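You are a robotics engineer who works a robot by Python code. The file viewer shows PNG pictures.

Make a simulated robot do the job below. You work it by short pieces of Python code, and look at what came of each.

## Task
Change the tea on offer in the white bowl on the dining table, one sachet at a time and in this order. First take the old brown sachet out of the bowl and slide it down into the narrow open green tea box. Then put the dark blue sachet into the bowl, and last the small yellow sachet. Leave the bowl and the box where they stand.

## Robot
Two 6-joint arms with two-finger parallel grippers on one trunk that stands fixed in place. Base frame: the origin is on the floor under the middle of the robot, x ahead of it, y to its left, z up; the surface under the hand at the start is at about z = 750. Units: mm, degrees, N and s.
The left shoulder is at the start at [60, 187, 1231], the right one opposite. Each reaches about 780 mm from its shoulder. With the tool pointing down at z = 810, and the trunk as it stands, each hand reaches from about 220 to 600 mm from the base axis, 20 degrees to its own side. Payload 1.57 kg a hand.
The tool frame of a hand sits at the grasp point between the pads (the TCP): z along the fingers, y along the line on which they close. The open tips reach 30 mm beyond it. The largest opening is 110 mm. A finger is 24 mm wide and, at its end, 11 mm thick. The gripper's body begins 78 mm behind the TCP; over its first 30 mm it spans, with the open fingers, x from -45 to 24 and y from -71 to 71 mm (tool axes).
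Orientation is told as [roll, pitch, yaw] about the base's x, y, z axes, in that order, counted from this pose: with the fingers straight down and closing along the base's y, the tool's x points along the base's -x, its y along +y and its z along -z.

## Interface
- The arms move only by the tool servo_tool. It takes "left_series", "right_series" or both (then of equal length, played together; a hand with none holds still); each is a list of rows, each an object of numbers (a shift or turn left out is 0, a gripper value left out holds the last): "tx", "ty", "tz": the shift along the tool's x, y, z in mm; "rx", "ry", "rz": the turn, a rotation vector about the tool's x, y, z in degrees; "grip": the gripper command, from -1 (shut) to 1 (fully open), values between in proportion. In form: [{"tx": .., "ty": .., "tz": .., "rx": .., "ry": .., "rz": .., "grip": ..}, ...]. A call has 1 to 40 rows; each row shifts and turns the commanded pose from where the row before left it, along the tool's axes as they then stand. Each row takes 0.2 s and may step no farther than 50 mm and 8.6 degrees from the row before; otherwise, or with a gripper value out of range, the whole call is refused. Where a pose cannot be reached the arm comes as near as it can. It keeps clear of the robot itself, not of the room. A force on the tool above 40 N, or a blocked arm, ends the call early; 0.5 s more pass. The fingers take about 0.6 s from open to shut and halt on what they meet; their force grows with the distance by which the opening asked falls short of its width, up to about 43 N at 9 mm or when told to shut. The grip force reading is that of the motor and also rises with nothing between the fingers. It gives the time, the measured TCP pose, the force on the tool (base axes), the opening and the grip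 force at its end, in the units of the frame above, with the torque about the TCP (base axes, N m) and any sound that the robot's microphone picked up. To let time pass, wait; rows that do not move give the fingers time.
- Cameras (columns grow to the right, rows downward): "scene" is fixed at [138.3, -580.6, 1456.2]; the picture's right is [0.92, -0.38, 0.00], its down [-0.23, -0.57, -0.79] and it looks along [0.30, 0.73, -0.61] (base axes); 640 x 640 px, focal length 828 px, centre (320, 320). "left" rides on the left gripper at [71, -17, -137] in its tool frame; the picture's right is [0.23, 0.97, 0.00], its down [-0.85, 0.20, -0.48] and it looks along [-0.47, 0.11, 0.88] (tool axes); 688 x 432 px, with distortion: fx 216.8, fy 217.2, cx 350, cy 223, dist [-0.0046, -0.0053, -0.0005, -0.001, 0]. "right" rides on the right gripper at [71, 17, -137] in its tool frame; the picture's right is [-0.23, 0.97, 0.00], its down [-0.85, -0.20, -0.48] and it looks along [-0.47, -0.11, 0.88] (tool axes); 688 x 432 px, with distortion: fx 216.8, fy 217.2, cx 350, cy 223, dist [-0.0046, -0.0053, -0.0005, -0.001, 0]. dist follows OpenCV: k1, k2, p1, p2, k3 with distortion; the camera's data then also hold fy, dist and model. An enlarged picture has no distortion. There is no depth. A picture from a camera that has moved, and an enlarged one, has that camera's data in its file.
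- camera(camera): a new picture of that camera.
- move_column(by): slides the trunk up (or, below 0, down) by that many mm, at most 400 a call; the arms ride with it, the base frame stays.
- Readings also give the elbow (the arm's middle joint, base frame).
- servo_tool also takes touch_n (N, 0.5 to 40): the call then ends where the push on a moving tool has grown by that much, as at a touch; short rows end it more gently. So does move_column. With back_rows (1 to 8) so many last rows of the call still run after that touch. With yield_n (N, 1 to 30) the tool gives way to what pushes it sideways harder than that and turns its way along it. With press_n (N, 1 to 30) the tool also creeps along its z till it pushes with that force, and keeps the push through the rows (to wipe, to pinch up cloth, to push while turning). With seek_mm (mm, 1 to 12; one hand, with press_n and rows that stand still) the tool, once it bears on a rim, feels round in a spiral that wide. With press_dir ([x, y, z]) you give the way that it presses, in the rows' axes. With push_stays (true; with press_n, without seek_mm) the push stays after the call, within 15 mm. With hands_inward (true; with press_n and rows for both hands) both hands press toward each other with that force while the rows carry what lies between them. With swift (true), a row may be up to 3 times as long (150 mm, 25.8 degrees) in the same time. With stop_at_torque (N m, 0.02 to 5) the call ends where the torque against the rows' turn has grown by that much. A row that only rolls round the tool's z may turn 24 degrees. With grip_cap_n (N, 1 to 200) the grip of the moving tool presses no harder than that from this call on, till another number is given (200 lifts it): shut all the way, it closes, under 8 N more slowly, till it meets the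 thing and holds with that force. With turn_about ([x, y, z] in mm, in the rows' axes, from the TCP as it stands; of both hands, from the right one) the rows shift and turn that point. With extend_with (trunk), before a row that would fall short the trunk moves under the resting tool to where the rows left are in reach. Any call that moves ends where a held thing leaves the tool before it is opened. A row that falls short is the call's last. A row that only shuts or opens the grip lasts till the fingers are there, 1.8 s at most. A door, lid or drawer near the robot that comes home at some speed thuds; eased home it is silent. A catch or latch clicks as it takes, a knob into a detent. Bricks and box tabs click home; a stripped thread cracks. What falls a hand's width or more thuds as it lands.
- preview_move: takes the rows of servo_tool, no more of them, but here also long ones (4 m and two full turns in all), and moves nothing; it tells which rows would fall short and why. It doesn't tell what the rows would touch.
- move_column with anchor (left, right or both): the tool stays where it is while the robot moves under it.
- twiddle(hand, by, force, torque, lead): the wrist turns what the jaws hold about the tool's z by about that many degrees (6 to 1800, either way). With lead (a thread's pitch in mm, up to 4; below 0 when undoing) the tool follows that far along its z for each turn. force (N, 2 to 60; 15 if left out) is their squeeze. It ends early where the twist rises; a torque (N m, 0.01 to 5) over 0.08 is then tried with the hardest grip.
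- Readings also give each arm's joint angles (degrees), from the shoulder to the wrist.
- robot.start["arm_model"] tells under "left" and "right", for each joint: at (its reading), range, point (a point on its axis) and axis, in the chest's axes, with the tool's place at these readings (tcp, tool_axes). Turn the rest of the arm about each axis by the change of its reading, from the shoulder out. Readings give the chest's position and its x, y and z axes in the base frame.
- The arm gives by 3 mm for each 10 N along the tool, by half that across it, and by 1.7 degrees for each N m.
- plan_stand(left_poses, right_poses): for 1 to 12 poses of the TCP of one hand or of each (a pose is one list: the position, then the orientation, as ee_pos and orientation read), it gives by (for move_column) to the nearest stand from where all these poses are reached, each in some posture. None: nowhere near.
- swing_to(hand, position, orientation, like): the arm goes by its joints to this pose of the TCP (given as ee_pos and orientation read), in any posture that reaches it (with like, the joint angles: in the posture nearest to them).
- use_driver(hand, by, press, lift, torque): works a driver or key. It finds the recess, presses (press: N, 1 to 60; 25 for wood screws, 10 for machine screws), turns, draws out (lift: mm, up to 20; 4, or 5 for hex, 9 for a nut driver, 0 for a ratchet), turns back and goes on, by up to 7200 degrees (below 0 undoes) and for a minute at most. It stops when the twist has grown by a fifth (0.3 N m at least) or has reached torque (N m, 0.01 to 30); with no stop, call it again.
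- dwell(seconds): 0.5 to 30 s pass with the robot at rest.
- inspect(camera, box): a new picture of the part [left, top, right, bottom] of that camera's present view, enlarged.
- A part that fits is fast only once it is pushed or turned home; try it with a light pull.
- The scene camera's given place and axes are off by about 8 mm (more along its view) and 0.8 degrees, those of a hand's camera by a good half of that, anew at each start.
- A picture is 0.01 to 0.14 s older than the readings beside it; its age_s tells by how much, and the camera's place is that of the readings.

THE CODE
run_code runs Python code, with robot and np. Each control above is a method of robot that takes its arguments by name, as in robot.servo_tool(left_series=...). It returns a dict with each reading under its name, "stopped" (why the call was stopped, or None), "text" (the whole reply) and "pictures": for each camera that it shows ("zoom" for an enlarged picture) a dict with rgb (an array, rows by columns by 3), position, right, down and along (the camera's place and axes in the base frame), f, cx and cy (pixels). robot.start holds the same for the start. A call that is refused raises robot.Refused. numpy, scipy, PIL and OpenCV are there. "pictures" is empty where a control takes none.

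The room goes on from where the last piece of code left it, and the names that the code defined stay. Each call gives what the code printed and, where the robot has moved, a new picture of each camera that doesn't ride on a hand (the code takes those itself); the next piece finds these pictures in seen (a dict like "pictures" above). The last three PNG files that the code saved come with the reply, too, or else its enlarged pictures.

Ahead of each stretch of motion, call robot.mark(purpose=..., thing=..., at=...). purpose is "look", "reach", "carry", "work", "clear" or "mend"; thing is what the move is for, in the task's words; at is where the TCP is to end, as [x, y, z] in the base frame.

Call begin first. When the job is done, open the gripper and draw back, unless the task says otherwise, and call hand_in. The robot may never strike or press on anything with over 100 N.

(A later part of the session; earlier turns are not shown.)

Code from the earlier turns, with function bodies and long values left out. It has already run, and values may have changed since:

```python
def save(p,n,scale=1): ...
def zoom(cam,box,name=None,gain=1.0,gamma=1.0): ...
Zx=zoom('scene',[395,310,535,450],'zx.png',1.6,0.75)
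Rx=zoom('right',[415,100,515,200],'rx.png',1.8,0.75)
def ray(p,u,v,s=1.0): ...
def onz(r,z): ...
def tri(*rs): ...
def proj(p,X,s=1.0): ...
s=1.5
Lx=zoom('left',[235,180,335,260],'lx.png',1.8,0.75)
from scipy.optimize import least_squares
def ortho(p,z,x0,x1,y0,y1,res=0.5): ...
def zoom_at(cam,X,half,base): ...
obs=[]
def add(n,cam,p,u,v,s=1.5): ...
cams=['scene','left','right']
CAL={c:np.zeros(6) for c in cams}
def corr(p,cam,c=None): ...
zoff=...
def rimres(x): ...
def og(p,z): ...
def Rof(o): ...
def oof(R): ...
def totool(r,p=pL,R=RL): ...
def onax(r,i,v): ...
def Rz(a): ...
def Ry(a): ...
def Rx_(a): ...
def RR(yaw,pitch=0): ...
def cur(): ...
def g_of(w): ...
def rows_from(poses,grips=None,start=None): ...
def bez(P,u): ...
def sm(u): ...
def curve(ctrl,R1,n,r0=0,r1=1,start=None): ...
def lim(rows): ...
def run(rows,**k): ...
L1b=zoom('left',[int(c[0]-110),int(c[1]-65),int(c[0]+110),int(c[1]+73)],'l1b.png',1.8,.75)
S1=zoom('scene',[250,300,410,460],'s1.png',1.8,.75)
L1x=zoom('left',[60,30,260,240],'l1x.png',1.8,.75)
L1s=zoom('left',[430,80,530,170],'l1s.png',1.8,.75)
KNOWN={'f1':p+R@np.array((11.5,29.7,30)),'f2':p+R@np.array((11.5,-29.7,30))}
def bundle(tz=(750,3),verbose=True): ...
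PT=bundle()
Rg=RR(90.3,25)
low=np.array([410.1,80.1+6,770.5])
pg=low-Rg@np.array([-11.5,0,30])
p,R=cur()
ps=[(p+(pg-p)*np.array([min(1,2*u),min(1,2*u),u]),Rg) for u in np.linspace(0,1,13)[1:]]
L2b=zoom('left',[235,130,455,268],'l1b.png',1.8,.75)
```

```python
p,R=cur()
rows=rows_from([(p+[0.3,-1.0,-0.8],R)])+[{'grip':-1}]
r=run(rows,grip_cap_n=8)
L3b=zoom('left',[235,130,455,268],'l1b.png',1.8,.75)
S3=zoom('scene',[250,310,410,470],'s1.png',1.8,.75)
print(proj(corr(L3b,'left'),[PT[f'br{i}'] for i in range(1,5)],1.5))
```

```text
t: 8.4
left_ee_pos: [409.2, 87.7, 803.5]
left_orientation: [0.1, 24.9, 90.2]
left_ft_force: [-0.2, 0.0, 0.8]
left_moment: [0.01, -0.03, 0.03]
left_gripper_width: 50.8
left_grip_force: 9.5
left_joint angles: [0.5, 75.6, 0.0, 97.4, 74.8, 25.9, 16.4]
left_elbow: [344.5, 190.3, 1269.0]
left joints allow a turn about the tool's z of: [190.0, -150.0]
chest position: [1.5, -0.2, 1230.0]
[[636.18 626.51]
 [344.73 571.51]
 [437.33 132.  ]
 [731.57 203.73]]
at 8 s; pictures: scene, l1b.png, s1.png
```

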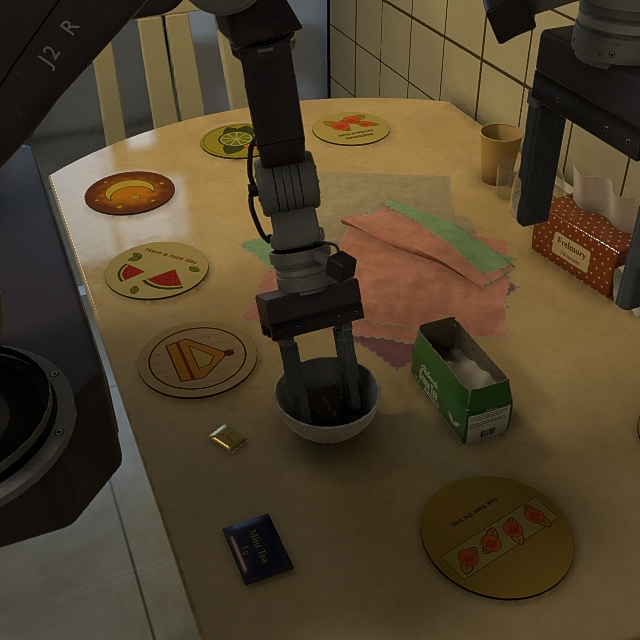

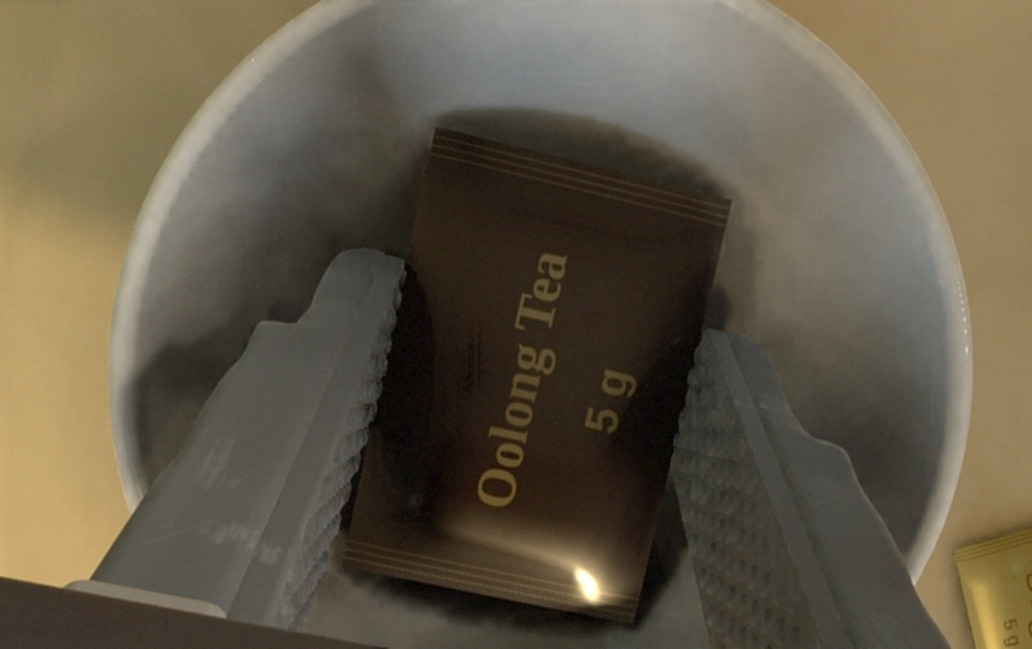

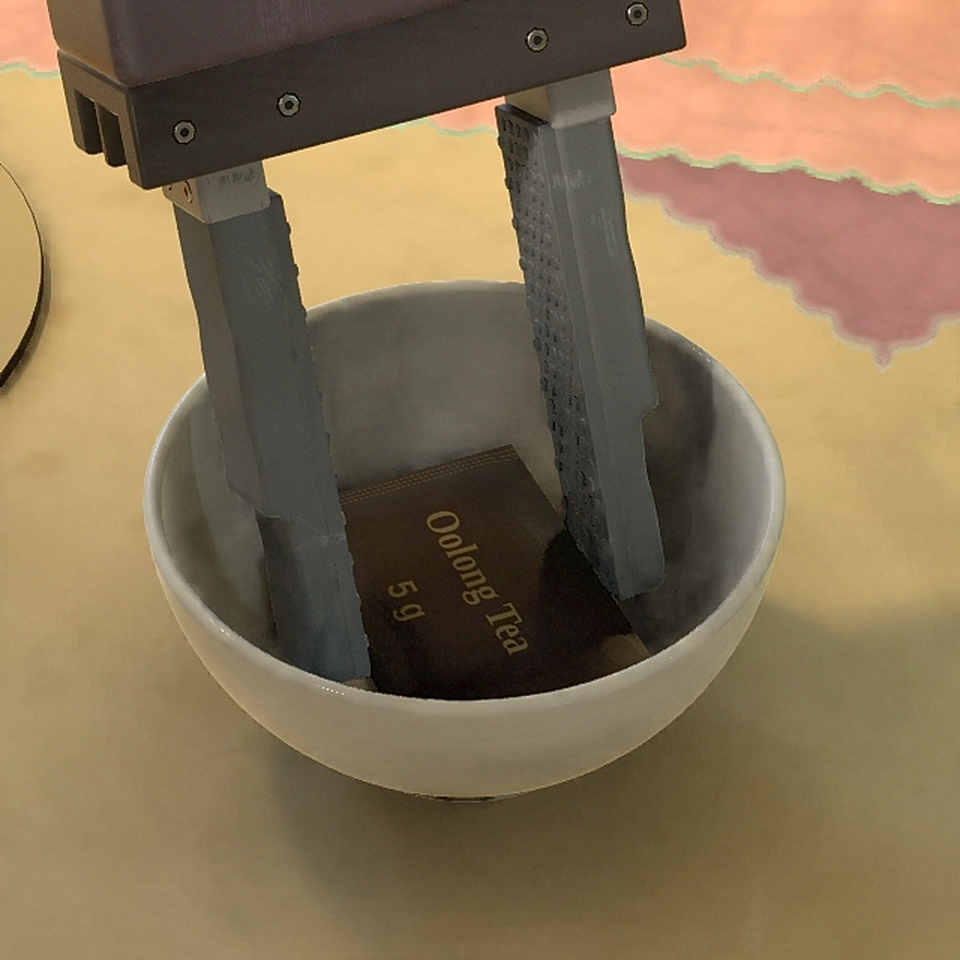

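```python
p,R=cur()
SC=np.array([R.T@(PT[f'br{i}']-p) for i in range(1,5)]);print(SC)
nose=SC[2:].mean(0);tail=SC[:2].mean(0);nose[1]=tail[1]=0
Rb_=RR(-1,-30);pb=np.array([568,79,842.])-Rb_@nose;print(pb)
ps=curve([p+[0,0,150],pb+[-25,0,60],pb],Rb_,24,0.12,1.0)
for q,Q in ps:
    W=q+SC@Q.T;i=W[:,2].argmin();print(q,W[i],round(np.hypot(*(W[:,:2]-[410.3,80.3]).T).max(),1))
rows=rows_from(ps);print(lim(rows))
print(robot.preview_move(left_series=rows)['text'])
```

```text
[[-38.27  24.94  10.87]
 [-38.65 -26.78  10.87]
 [ 30.24 -26.81  42.6 ]
 [ 30.27  24.88  42.69]]
[572.88  78.91 894.06]
[409.21  87.7  805.77] [435.87 118.25 779.59] 46.1
[409.36  87.69 812.18] [436.02 118.24 786.01] 46.0
[409.95  87.65 822.02] [436.61 118.2  795.84] 46.3
[411.38  87.56 834.41] [386.21  42.52 808.04] 47.1
[414.07  87.39 848.44] [388.01  43.5  821.03] 49.1
[418.39  87.12 863.21] [391.05  45.08 834.18] 52.7
[424.59  86.74 877.84] [395.77  47.24 846.74] 58.3
[432.77  86.23 891.58] [402.45  49.99 858.03] 66.3
[442.86  85.62 903.82] [411.24  53.32 867.56] 76.6
[454.63  84.91 914.07] [422.08  57.18 874.96] 89.1
[467.73  84.12 922.02] [434.78  61.5  880.07] 103.2
[481.66  83.31 927.53] [448.97  66.17 882.86] 118.1
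[495.89  82.49 930.59] [464.17  71.07 883.46] 133.2
[509.84  81.71 931.33] [479.83  76.02 882.09] 147.7
[523.    81.   930.01] [495.35  80.88 879.08] 161.0
[534.91  80.38 926.97] [510.17  85.49 874.81] 172.6
[545.24  79.88 922.62] [523.8   89.72 869.69] 182.2
[553.79  79.49 917.41] [535.84  93.46 864.12] 189.8
[560.53  79.22 911.83] [546.03  96.65 858.51] 195.3
[565.55  79.05 906.36] [554.27  99.25 853.24] 199.0
[569.04  78.96 901.45] [560.55 101.27 848.65] 201.2
[571.27  78.92 897.53] [564.95 102.71 845.07] 202.4
[572.49  78.92 894.97] [567.56 103.58 842.77] 202.9
[572.88  78.91 894.06] [568.44 103.88 841.96] 203.1
(np.float64(15.999995216367605), np.float64(7.326789526160397))
every row is in reach
at 8 s; pictures: scene
```

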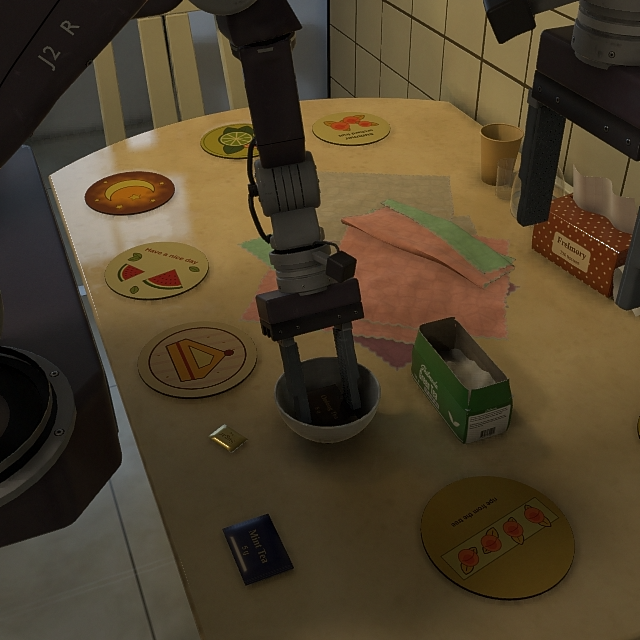

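```python
robot.mark(purpose='carry',thing='old brown sachet',at=[565.,79.,838.])
ps=curve([p+[0,0,150],pb+[-25,0,60],pb],Rb_,22,0.12,1.0);rows=rows_from(ps);print(lim(rows))
r=run(rows)
L4b=zoom('left',[225,120,465,290],'l1b.png',1.8,.75)
S4=zoom('scene',[370,250,550,430],'s1.png',1.8,.75)
R4=zoom('right',[420,100,550,200],'r1.png',1.8,.75)
p,R=cur();W=p+SC@R.T;print(W)
for q,c in((L4b,'left'),(S4,'scene'),(R4,'right')): print(proj(corr(q,c),W,1.5))
```

```text
(np.float64(17.44272991748658), np.float64(7.989217393046303))
t: 13.8
left_ee_pos: [574.1, 79.7, 892.5]
left_orientation: [0.2, -29.9, -0.9]
left_ft_force: [-0.6, 0.0, 0.4]
left_moment: [-0.01, 0.01, -0.02]
left_gripper_width: 50.8
left_grip_force: 9.2
left_joint angles: [-15.2, 65.0, 0.0, 91.4, -127.6, 9.2, 140.4]
left_elbow: [324.6, 116.7, 1320.6]
left joints allow a turn about the tool's z of: [320.0, -30.0]
chest position: [1.5, -0.3, 1230.9]
[[613.03 104.07 902.23]
 [612.64  52.35 902.26]
 [568.75  53.12 840.41]
 [569.49 104.81 840.48]]
[[605.57 549.33]
 [369.6  504.25]
 [444.99 149.04]
 [683.27 207.3 ]]
[[567.84 125.42]
 [692.23 249.81]
 [485.05 523.26]
 [373.1  390.91]]
[[715.68 521.29]
 [523.53 558.54]
 [425.13 360.09]
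 [600.52 324.66]]
at 14 s; pictures: scene, l1b.png, s1.png, r1.png
```

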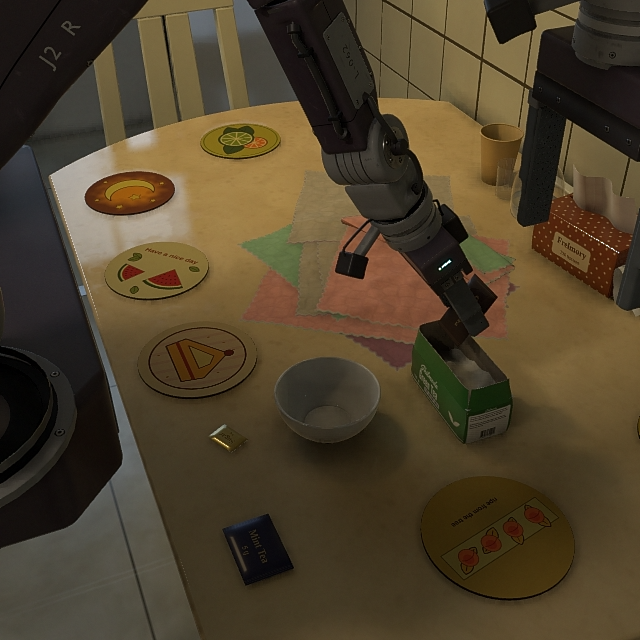

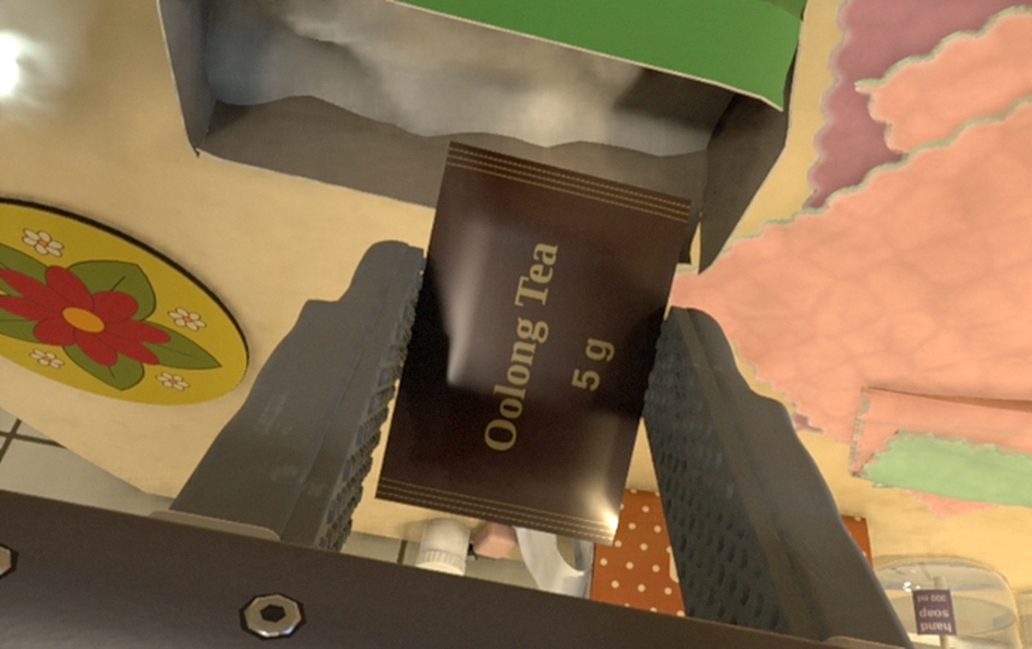

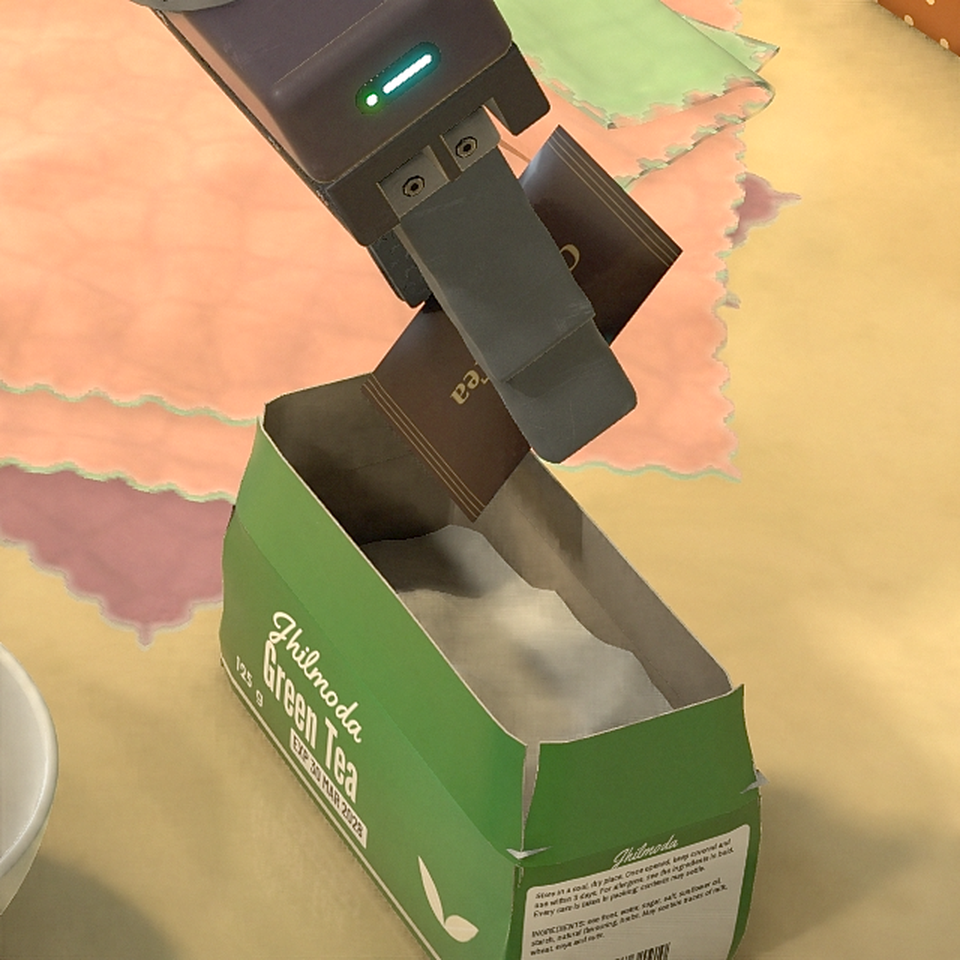

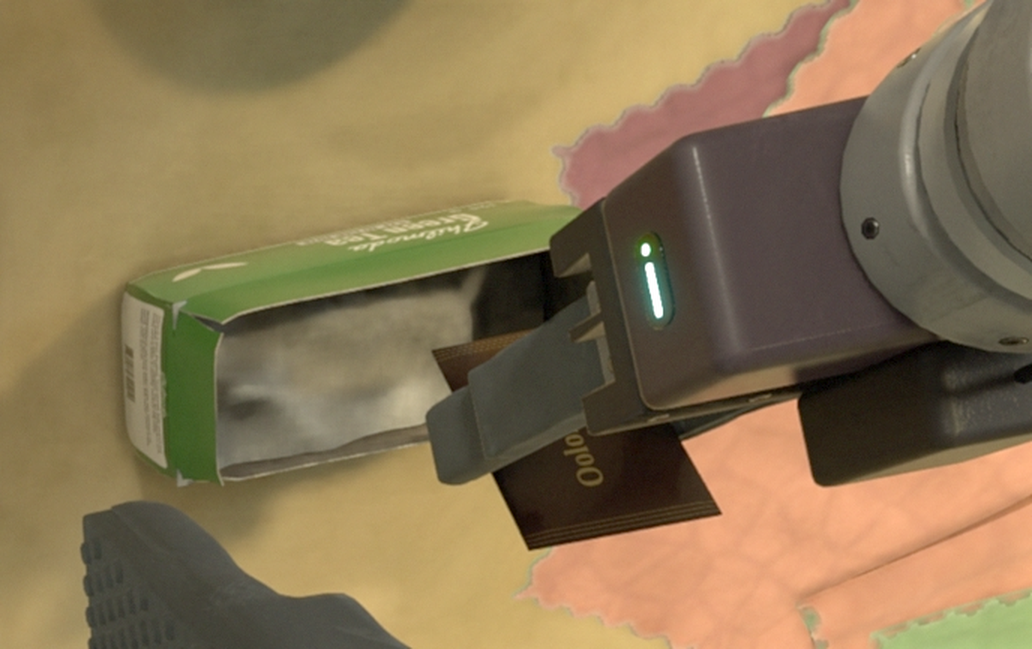

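```python
cS,cR,cL=corr(S4,'scene'),corr(R4,'right'),corr(L4b,'left')
M=[tri(ray(cS,558,124,s),ray(cR,722,513,s)),tri(ray(cS,683,251,s),ray(cR,528,550,s)),tri(ray(cS,474,521,s),ray(cR,431,349,s))]
for m,w in zip(M,W): print(m,m[0]-w)
print('in-hand',[onax(totool(ray(cL,*a,s),p,R),2,z) for a,z in (((613,545),10.9),((375,497),10.9),((450,141),42.6),((691,201),42.6))])
print('box by left cam',[onz(ray(cL,*a,s),830) for a in [(782,110),(600,51),(450,14),(196,155),(420,205),(700,273),(785,148)]])
cZx,cRx,cLx,cL1x=corr(Zx,'scene'),corr(Rx,'right'),corr(Lx,'left'),corr(L1x,'left')
print('near',[onz(ray(cZx,*a,s),830) for a in [(167,140),(290,292),(400,437)]])
print('far',[onz(ray(cZx,*a,s),830) for a in [(432,77),(520,178),(650,328)]])
# near wall: leaf tip and fold corner
print(tri(ray(cZx,367,689,s),ray(cL1x,755,240,s)),tri(ray(cZx,483,683,s),ray(cL1x,710,178,s)),tri(ray(cZx,130,250,s),ray(cL1x,630,602,s),ray(cLx,637,303,s)))
L4x=zoom('left',[235,60,445,200],'l1x.png',1.8,.75)
```

```text
(array([610.9, 105.1, 902.6]), [0.2, 0.2]) [-2.13  1.03  0.37]
(array([610.8,  53.5, 901.7]), [0.3, 0.3]) [-1.84  1.15 -0.56]
(array([565.7,  53.8, 841.6]), [0.5, 0.5]) [-3.05  0.68  1.19]
in-hand [array([-36.78,  26.19,  10.9 ]), array([-36.55, -25.95,  10.9 ]), array([ 32.08, -26.12,  42.6 ]), array([31.96, 26.02, 42.6 ])]
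box by left cam [array([548.27, 117.66, 830.  ]), array([545.26,  79.23, 830.  ]), array([545.31,  49.91, 830.  ]), array([597.76,  -5.61, 830.  ]), array([597.65,  47.9 , 830.  ]), array([599.43, 119.52, 830.  ]), array([556.91, 122.33, 830.  ])]
near [array([546.79, 113.85, 830.  ]), array([546.21,  67.59, 830.  ]), array([544.57,  26.78, 830.  ])]
far [array([599.47, 111.34, 830.  ]), array([598.88,  79.46, 830.  ]), array([597.94,  34.78, 830.  ])]
(array([530.2,   6. , 796.2]), [0.6, 0.6]) (array([543.8,  -6.1, 802.3]), [0.4, 0.4]) (array([546.1, 122.8, 798. ]), [0.2, 0.4, 0.3])
at 14 s; pictures: l1x.png
```

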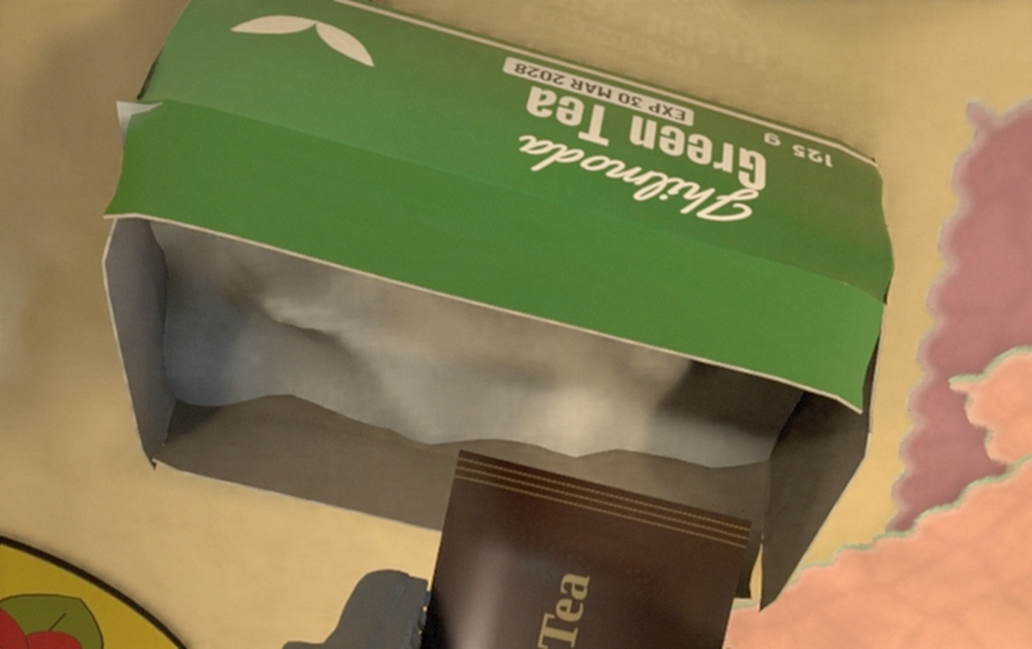

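```python
cL4x=corr(L4x,'left')
print('wall',tri(ray(cZx,367,689,s),ray(cL4x,373,66,s)),tri(ray(cZx,203,526,s),ray(cL4x,692,125,s)))
nose=np.array([32.,0,42.2]);tail=np.array([-36.6,0,10.9])
p,R=cur();n0=p+R@nose
n1=np.array([548.5,78,789.])
ps=[]
N=12
for i in range(1,N+1):
    u=i/N;Q=RR(-1,-30+7*u);n=bez([n0,[553,78,818],n1],u);q=n-Q@nose;ps.append((q,Q))
    near=Q.T@(np.array([546.5,78,830])-q);far=Q.T@(np.array([598,78,830])-q)
    d=(tail-nose)/np.linalg.norm(tail-nose)
    print(n,'finger-near rim',round(near[0]-12,1),'sachet-far rim',round(np.cross(d,far-nose)[1]-3,1),'tip',q+Q@[-12,0,30])
print(robot.preview_move(left_series=rows_from(ps))['text'])
```

```text
wall (array([542. ,  24.2, 775.6]), [0.1, 0.1]) (array([542.7,  83.5, 764.2]), [0.2, 0.2])
[565.07  79.64 836.26] finger-near rim 39.2 sachet-far rim 27.3 tip [597.4   79.08 868.49]
[562.87  79.36 832.45] finger-near rim 35.5 sachet-far rim 26.7 tip [595.53  78.79 864.36]
[560.82  79.1  828.54] finger-near rim 31.9 sachet-far rim 25.7 tip [593.8   78.52 860.12]
[558.9   78.87 824.54] finger-near rim 28.4 sachet-far rim 24.6 tip [592.2   78.29 855.78]
[557.12  78.66 820.44] finger-near rim 25.1 sachet-far rim 23.1 tip [590.73  78.08 851.33]
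[555.47  78.49 816.24] finger-near rim 21.9 sachet-far rim 21.4 tip [589.4   77.9  846.79]
[553.97  78.34 811.95] finger-near rim 18.8 sachet-far rim 19.4 tip [588.21  77.74 842.15]
[552.6   78.22 807.55] finger-near rim 15.9 sachet-far rim 17.2 tip [587.14  77.61 837.41]
[551.37  78.12 803.06] finger-near rim 13.1 sachet-far rim 14.8 tip [586.21  77.51 832.56]
[550.27  78.05 798.47] finger-near rim 10.5 sachet-far rim 12.0 tip [585.42  77.44 827.62]
[549.32  78.01 793.78] finger-near rim 8.1 sachet-far rim 9.1 tip [584.76  77.39 822.57]
[548.5  78.  789. ] finger-near rim 5.8 sachet-far rim 5.8 tip [584.23  77.38 817.42]
every row is in reach
at 14 s; pictures: scene
```

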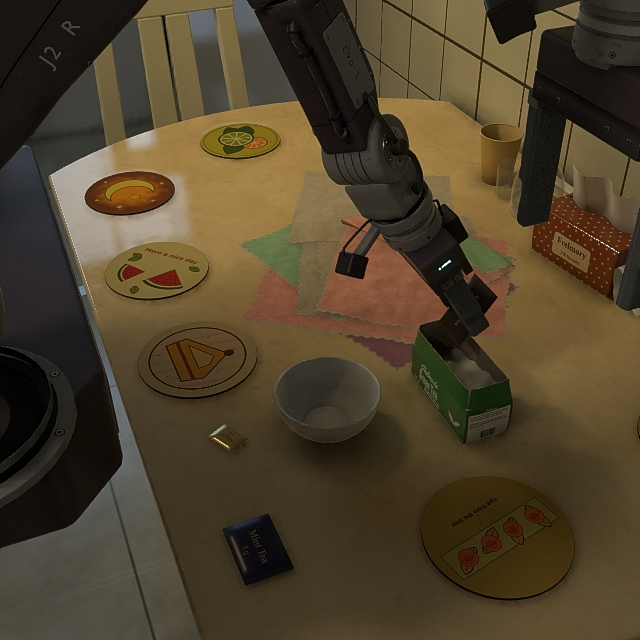

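```python
n1=np.array([549.5,78,790.])
ps=[]
for i in range(1,N+1):
    u=i/N;Q=RR(-1,-30+6.5*u);n=bez([n0,[555,78,818],n1],u);ps.append((n-Q@nose,Q))
robot.mark(purpose='carry',thing='old brown sachet',at=[float(v) for v in ps[-1][0]])
r=run(rows_from(ps),touch_n=2)
p,R=cur();print(p+R@nose)
L5b=zoom('left',[225,120,465,290],'l1b.png',1.8,.75)
S5=zoom('scene',[395,310,535,450],'s1.png',1.8,.75)
R5=zoom('right',[420,100,550,200],'r1.png',1.8,.75)
```

```text
t: 16.6
left_ee_pos: [560.5, 75.9, 840.4]
left_orientation: [-0.6, -23.8, -0.9]
left_ft_force: [-0.8, 0.8, -0.4]
left_moment: [0.0, 0.0, 0.02]
left_gripper_width: 50.8
left_grip_force: 9.2
left_joint angles: [-14.9, 73.1, 0.0, 83.3, -89.5, 5.0, 102.2]
left_elbow: [337.5, 115.3, 1281.3]
left joints allow a turn about the tool's z of: [280.0, -90.0]
chest position: [1.6, -0.3, 1230.9]
[548.24  75.65 788.88]
at 17 s; pictures: scene, l1b.png, s1.png, r1.png
```

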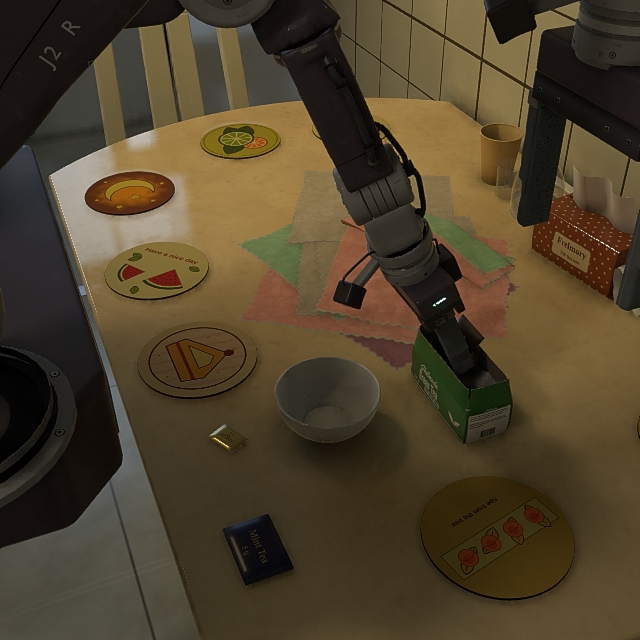

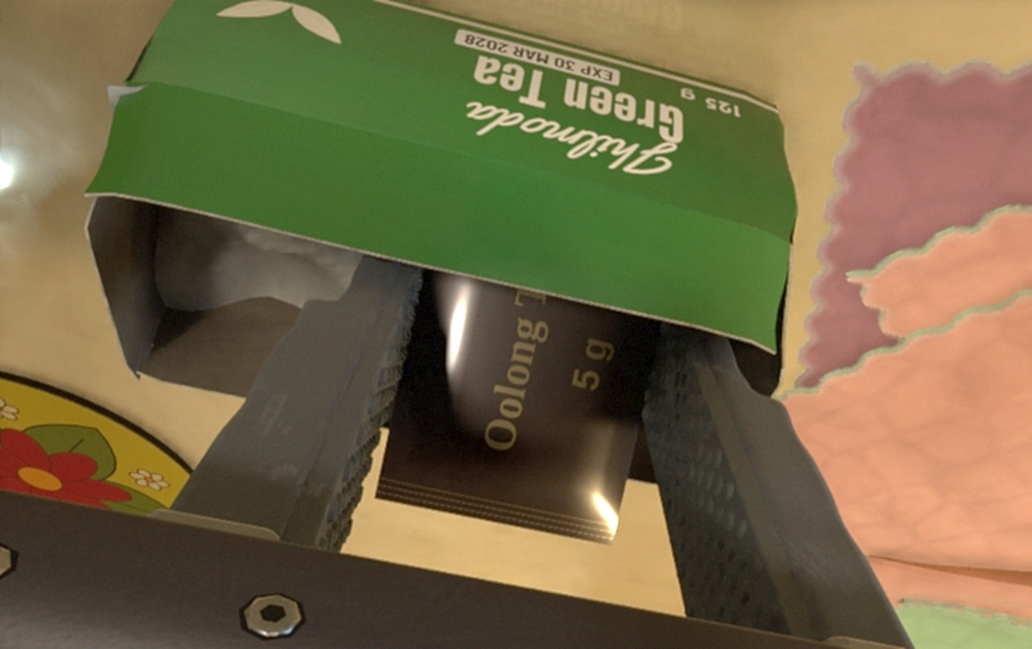

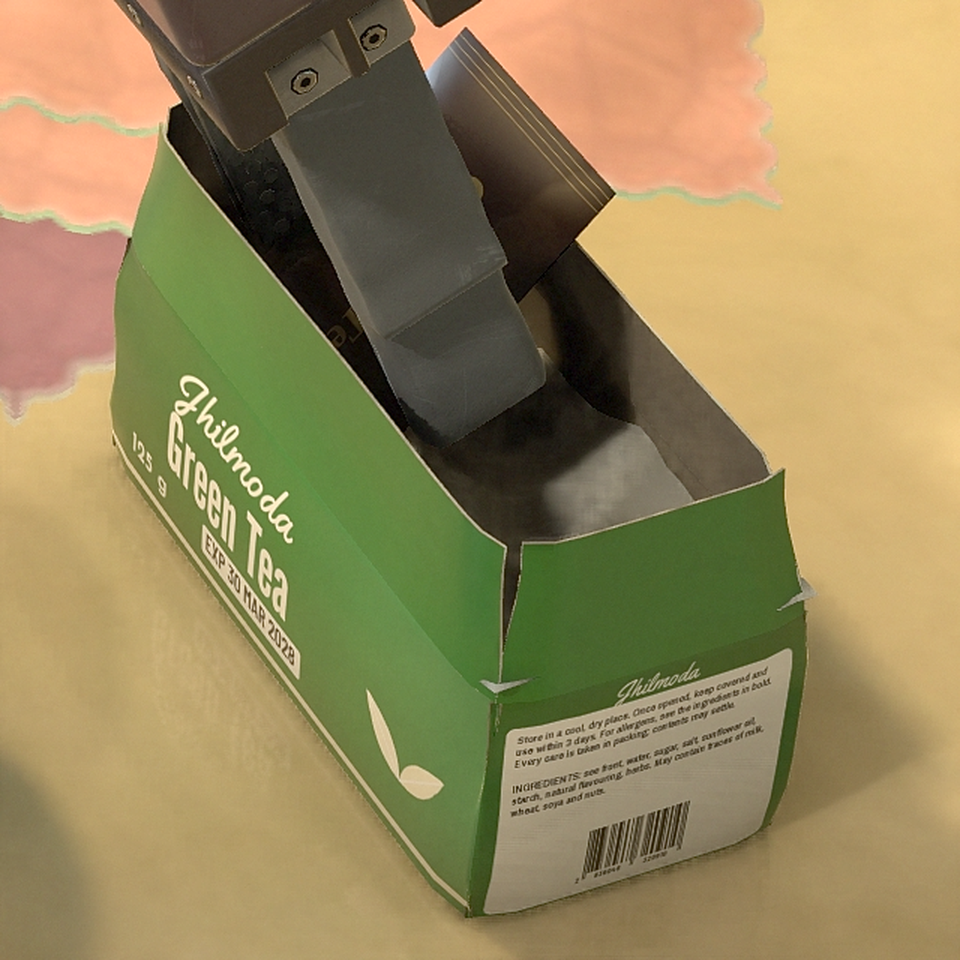

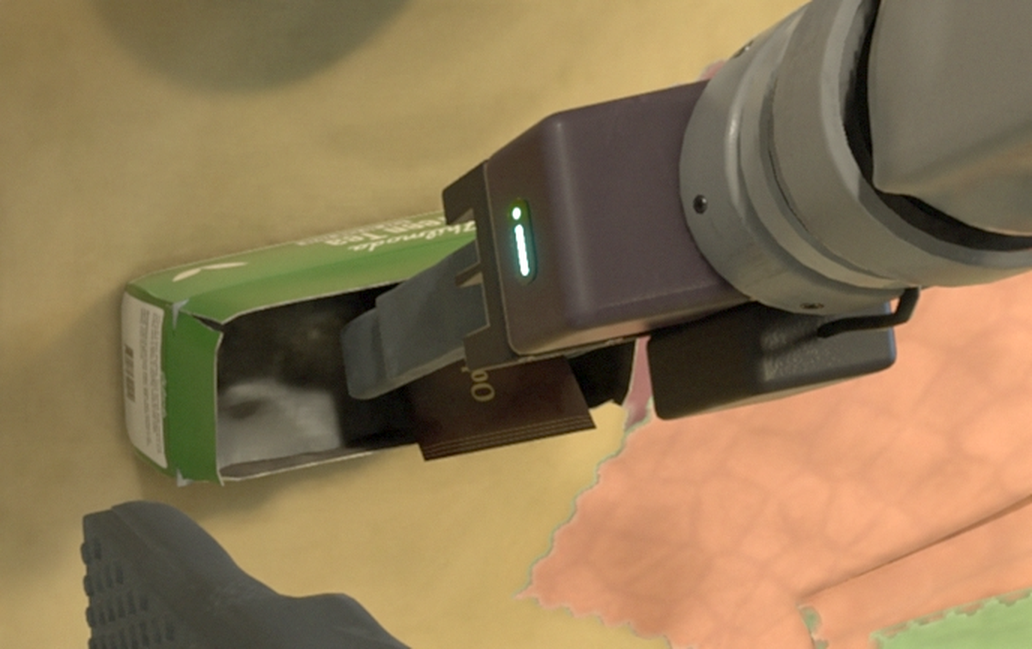

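```python
robot.mark(purpose='clear',thing='old brown sachet',at=[float(v) for v in p])
r=run([{'grip':g_of(59)}])
L6b=zoom('left',[225,120,465,290],'l1b.png',2.2,.7)
S6=zoom('scene',[395,310,535,450],'s1.png',1.8,.75)
R6=zoom('right',[420,100,550,200],'r1.png',1.8,.75)
```

```text
t: 17.6
left_ee_pos: [560.7, 76.4, 840.2]
left_orientation: [-0.5, -23.7, -0.9]
left_ft_force: [0.9, 0.0, 0.7]
left_mean force: [-0.04, -0.09, 0.03]
left_moment: [-0.03, 0.01, -0.01]
left_gripper_width: 59.1
left_grip_force: 0.1
left_joint angles: [-14.8, 73.2, 0.0, 83.0, -83.8, 5.1, 96.5]
left_elbow: [335.9, 115.6, 1279.1]
left joints allow a turn about the tool's z of: [280.0, -90.0]
chest position: [1.5, -0.3, 1230.9]
at 18 s; pictures: scene, l1b.png, s1.png, r1.png
```

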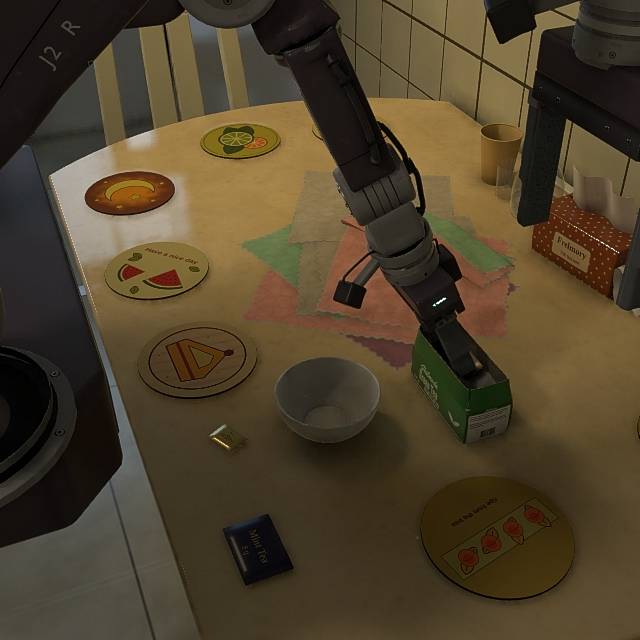

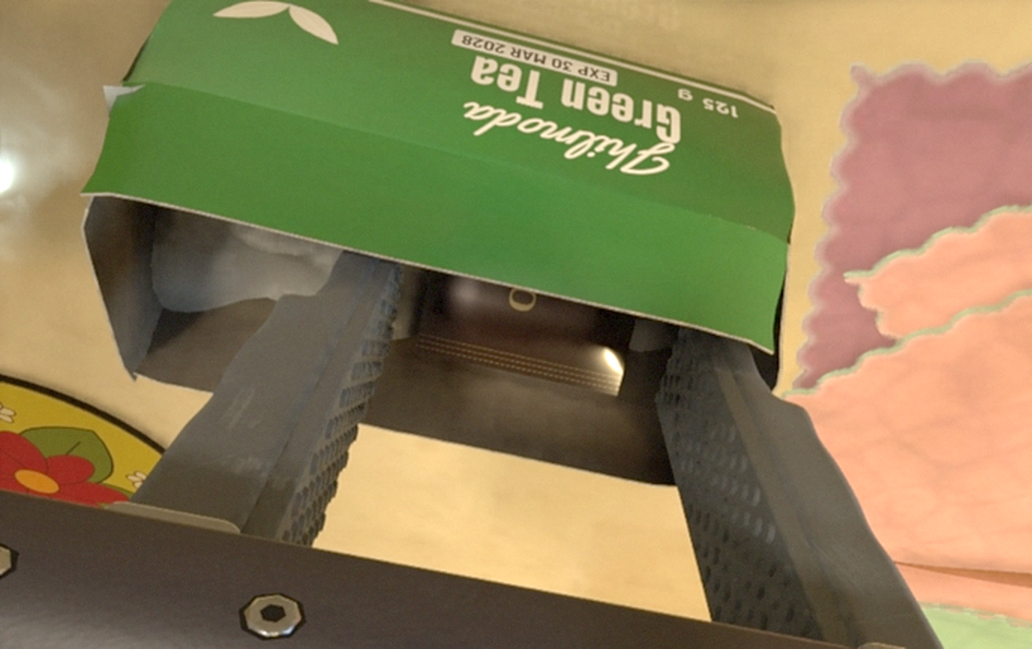

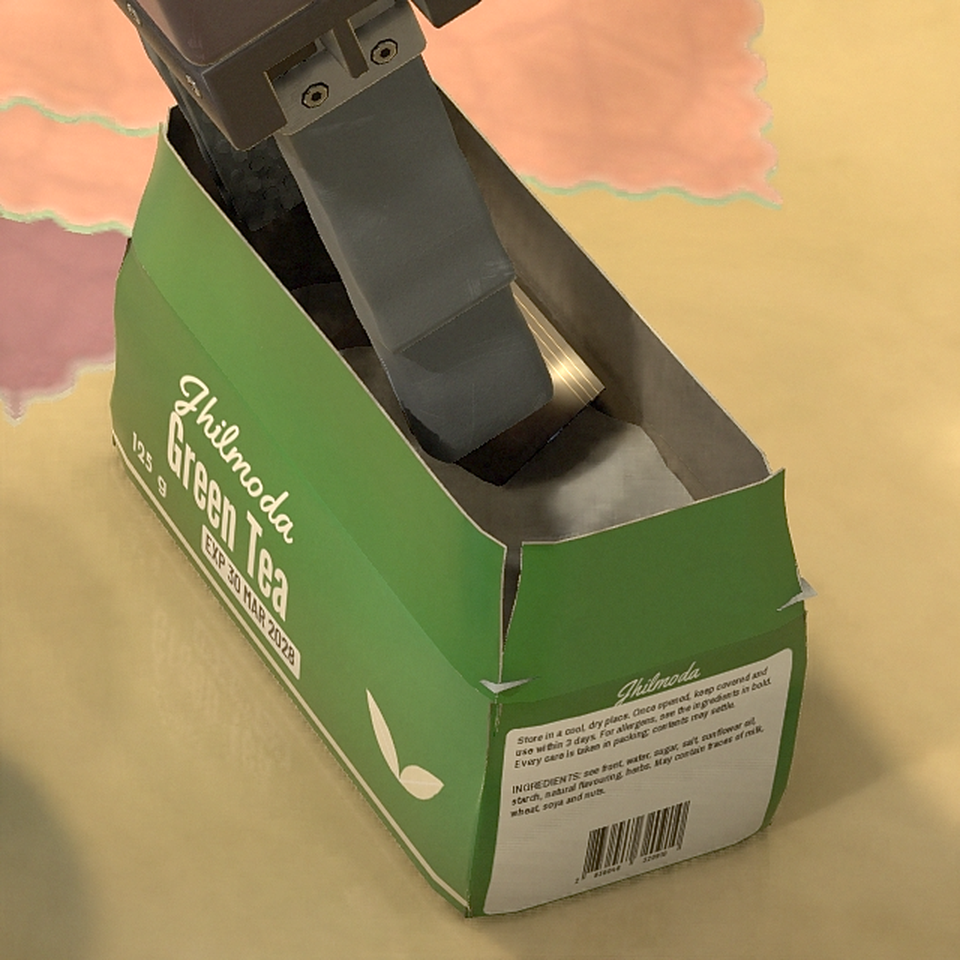

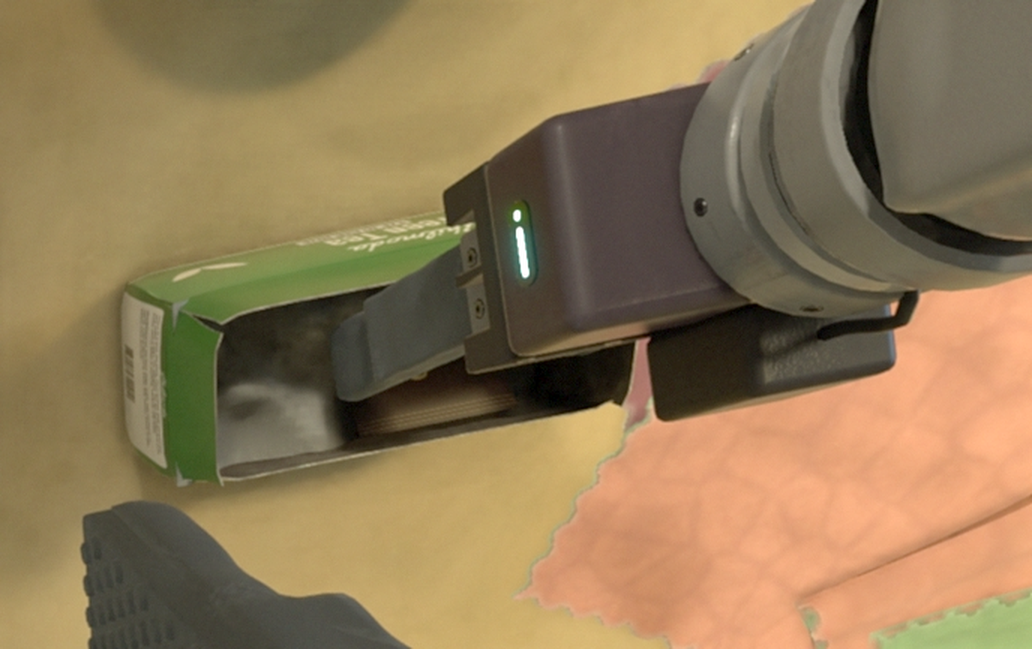

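```python
p,R=cur()
BL=np.mean([PT[f'bl{i}'] for i in range(1,5)],0);print(BL)
Rbl=RR(-89.4);phb=np.array([BL[0],BL[1],805.])
ps=curve([p+[-15,0,130],phb+[20,10,160],phb],Rbl,22,0.12,0.98)
rows=rows_from(ps,[None]*9+[66]+[None]*12);print(lim(rows))
for q,Q in ps[:14]: print(q+Q@[0,0,30],oof(Q))
pv=robot.preview_move(left_series=rows)['text'];print(pv)
if 'every row' in pv and lim(rows)[1]<8.6:
    robot.mark(purpose='reach',thing='dark blue sachet',at=[float(BL[0]),float(BL[1]),781.])
    r=run(rows)
    L7b=zoom('left',[225,120,465,290],'l1b.png',2.2,.7)
    S7=zoom('scene',[180,460,330,610],'s1.png',2.2,.7)
    R7=zoom('right',[420,100,550,200],'r1.png',2.2,.7)
    print(proj(corr(L7b,'left'),[PT[f'bl{i}'] for i in range(1,5)],1.5))
```

```text
[273.5  -57.17 752.2 ]
(np.float64(30.64083178342121), np.float64(7.185492166412135))
[572.46  75.94 815.06] [ -0.5 -23.7  -0.9]
[571.32  75.75 821.59] [ -0.5 -23.7  -0.9]
[568.69  75.02 831.46] [ -0.48 -23.68  -1.  ]
[563.6   73.16 843.57] [ -0.2  -23.43  -2.3 ]
[555.19  69.7  856.78] [  0.34 -22.89  -4.96]
[542.84  64.32 869.97] [  1.07 -22.06  -8.77]
[526.28  56.88 882.03] [  1.9  -20.96 -13.55]
[505.61  47.43 892.01] [  2.75 -19.59 -19.11]
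[481.39  36.24 899.09] [  3.52 -17.97 -25.25]
[454.51  23.78 902.66] [  4.13 -16.15 -31.8 ]
[426.18  10.65 902.35] [  4.53 -14.17 -38.6 ]
[397.73  -2.5  898.04] [  4.69 -12.11 -45.5 ]
[370.52 -15.   889.86] [  4.6  -10.05 -52.37]
[345.77 -26.26 878.22] [  4.26  -8.04 -59.06]
every row is in reach
t: 22.5
left_ee_pos: [272.6, -56.3, 806.9]
left_orientation: [0.2, 0.5, -89.2]
left_ft_force: [0.4, 0.1, -0.5]
left_moment: [-0.01, 0.02, 0.03]
left_gripper_width: 66.2
left_grip_force: 0.1
left_joint angles: [-49.2, 69.8, 0.0, 107.9, -11.6, 2.6, -28.4]
left_elbow: [243.2, -22.4, 1296.4]
left joints allow a turn about the tool's z of: [150.0, -220.0]
chest position: [1.5, -0.8, 1231.6]
[[460.39 110.33]
 [687.16 167.59]
 [594.53 448.81]
 [401.75 407.88]]
at 23 s; pictures: scene, l1b.png, s1.png, r1.png
```

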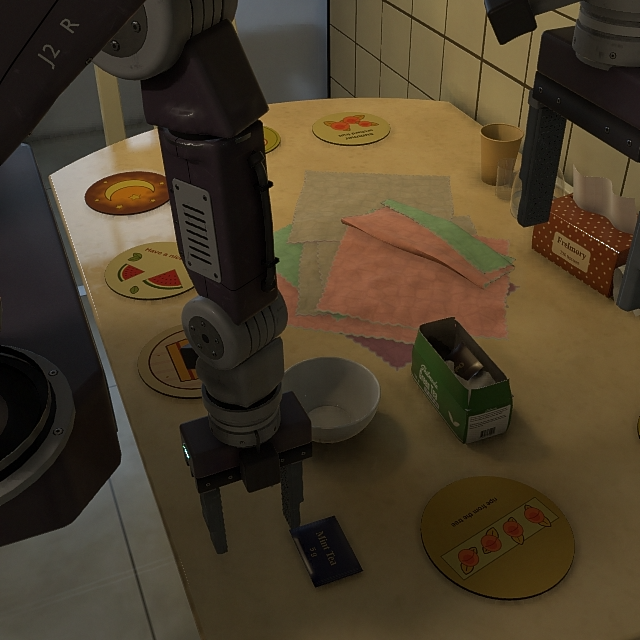

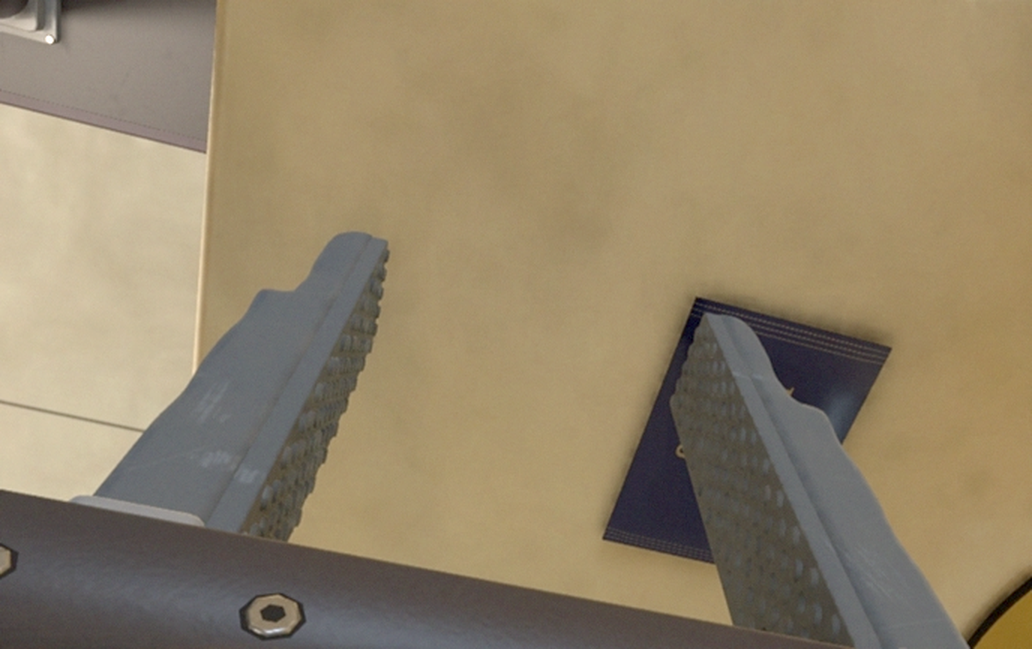

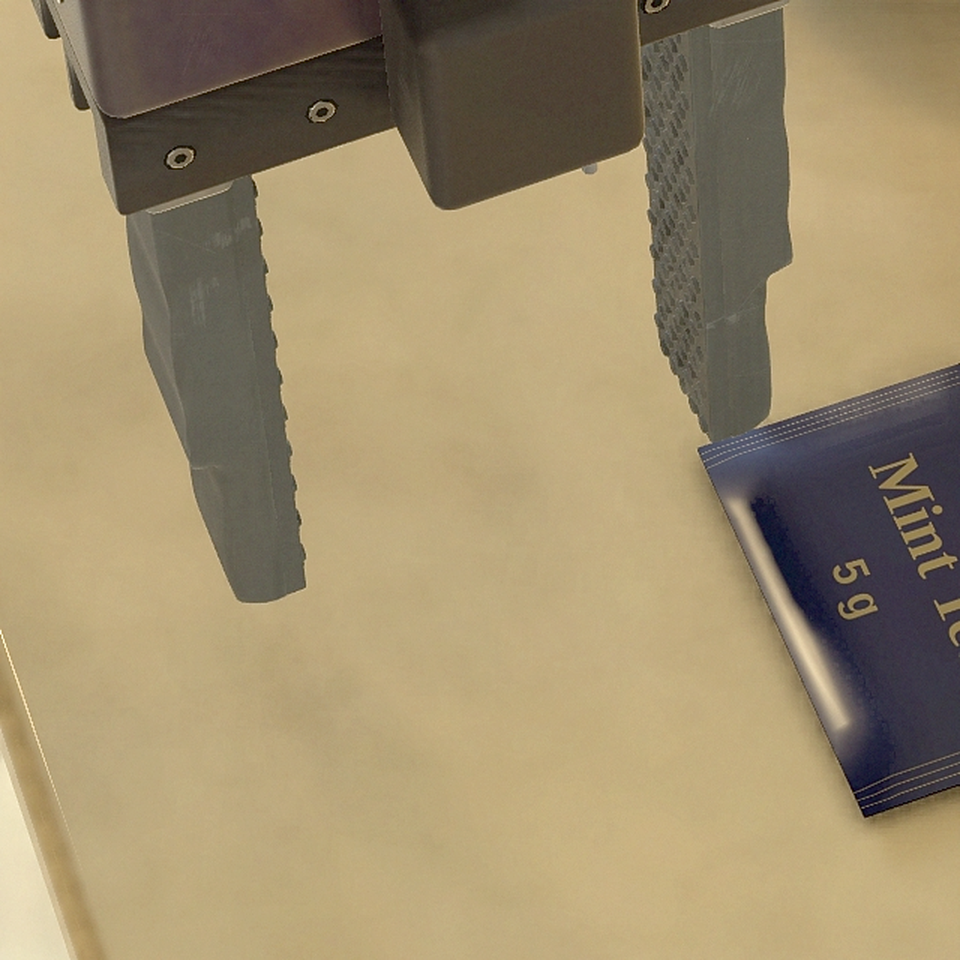

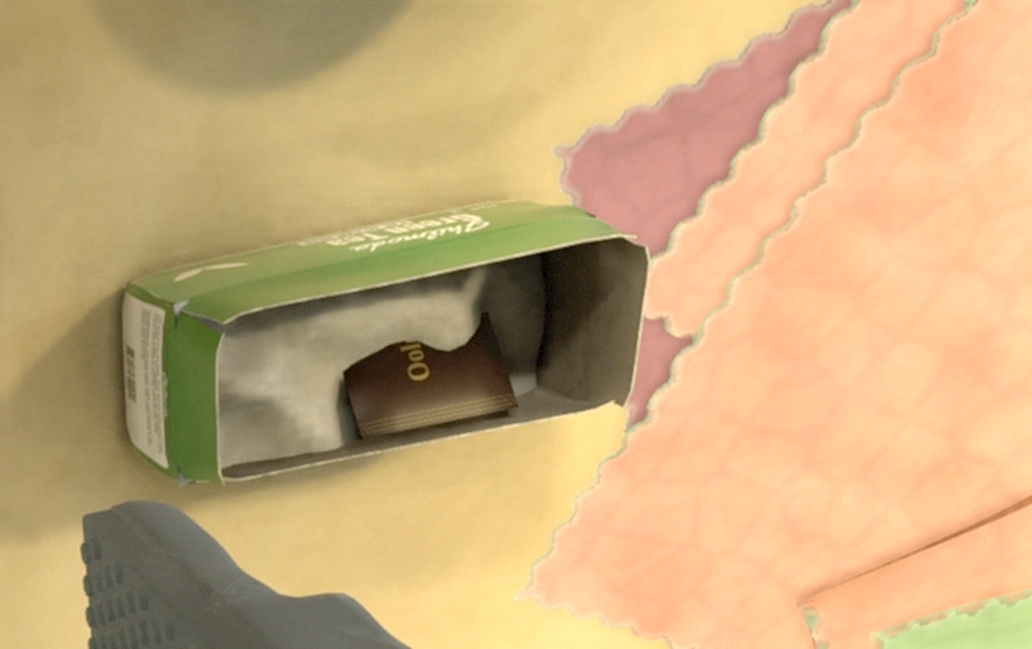

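```python
S8=zoom('scene',[270,495,380,605],'s1.png',2.2,.7)
L8=robot.camera(camera='left')['pictures']['left'];save((np.clip(L8['rgb']/255*1.8,0,1)**.75*255).astype(np.uint8),'l.png',2)
R8=zoom('right',[350,0,450,70],'r1.png',2.2,.7)
cL=corr(L7b,'left')
print([onz(ray(cL,*a,s),752.3) for a in [(696,297),(892,347),(602,539)]])
print(proj(corr(L8,'left'),[PT[f'y{i}'] for i in range(1,5)],2))
```

```text
[array([311.22, -47.52, 752.3 ]), array([362.85, -47.87, 752.3 ]), array([ 310.19, -122.88,  752.3 ])]
[[ 942.34 -186.8 ]
 [ 943.93  -12.94]
 [ 856.8    11.8 ]
 [ 845.79 -160.51]]
at 23 s; pictures: s1.png, l.png, r1.png
```

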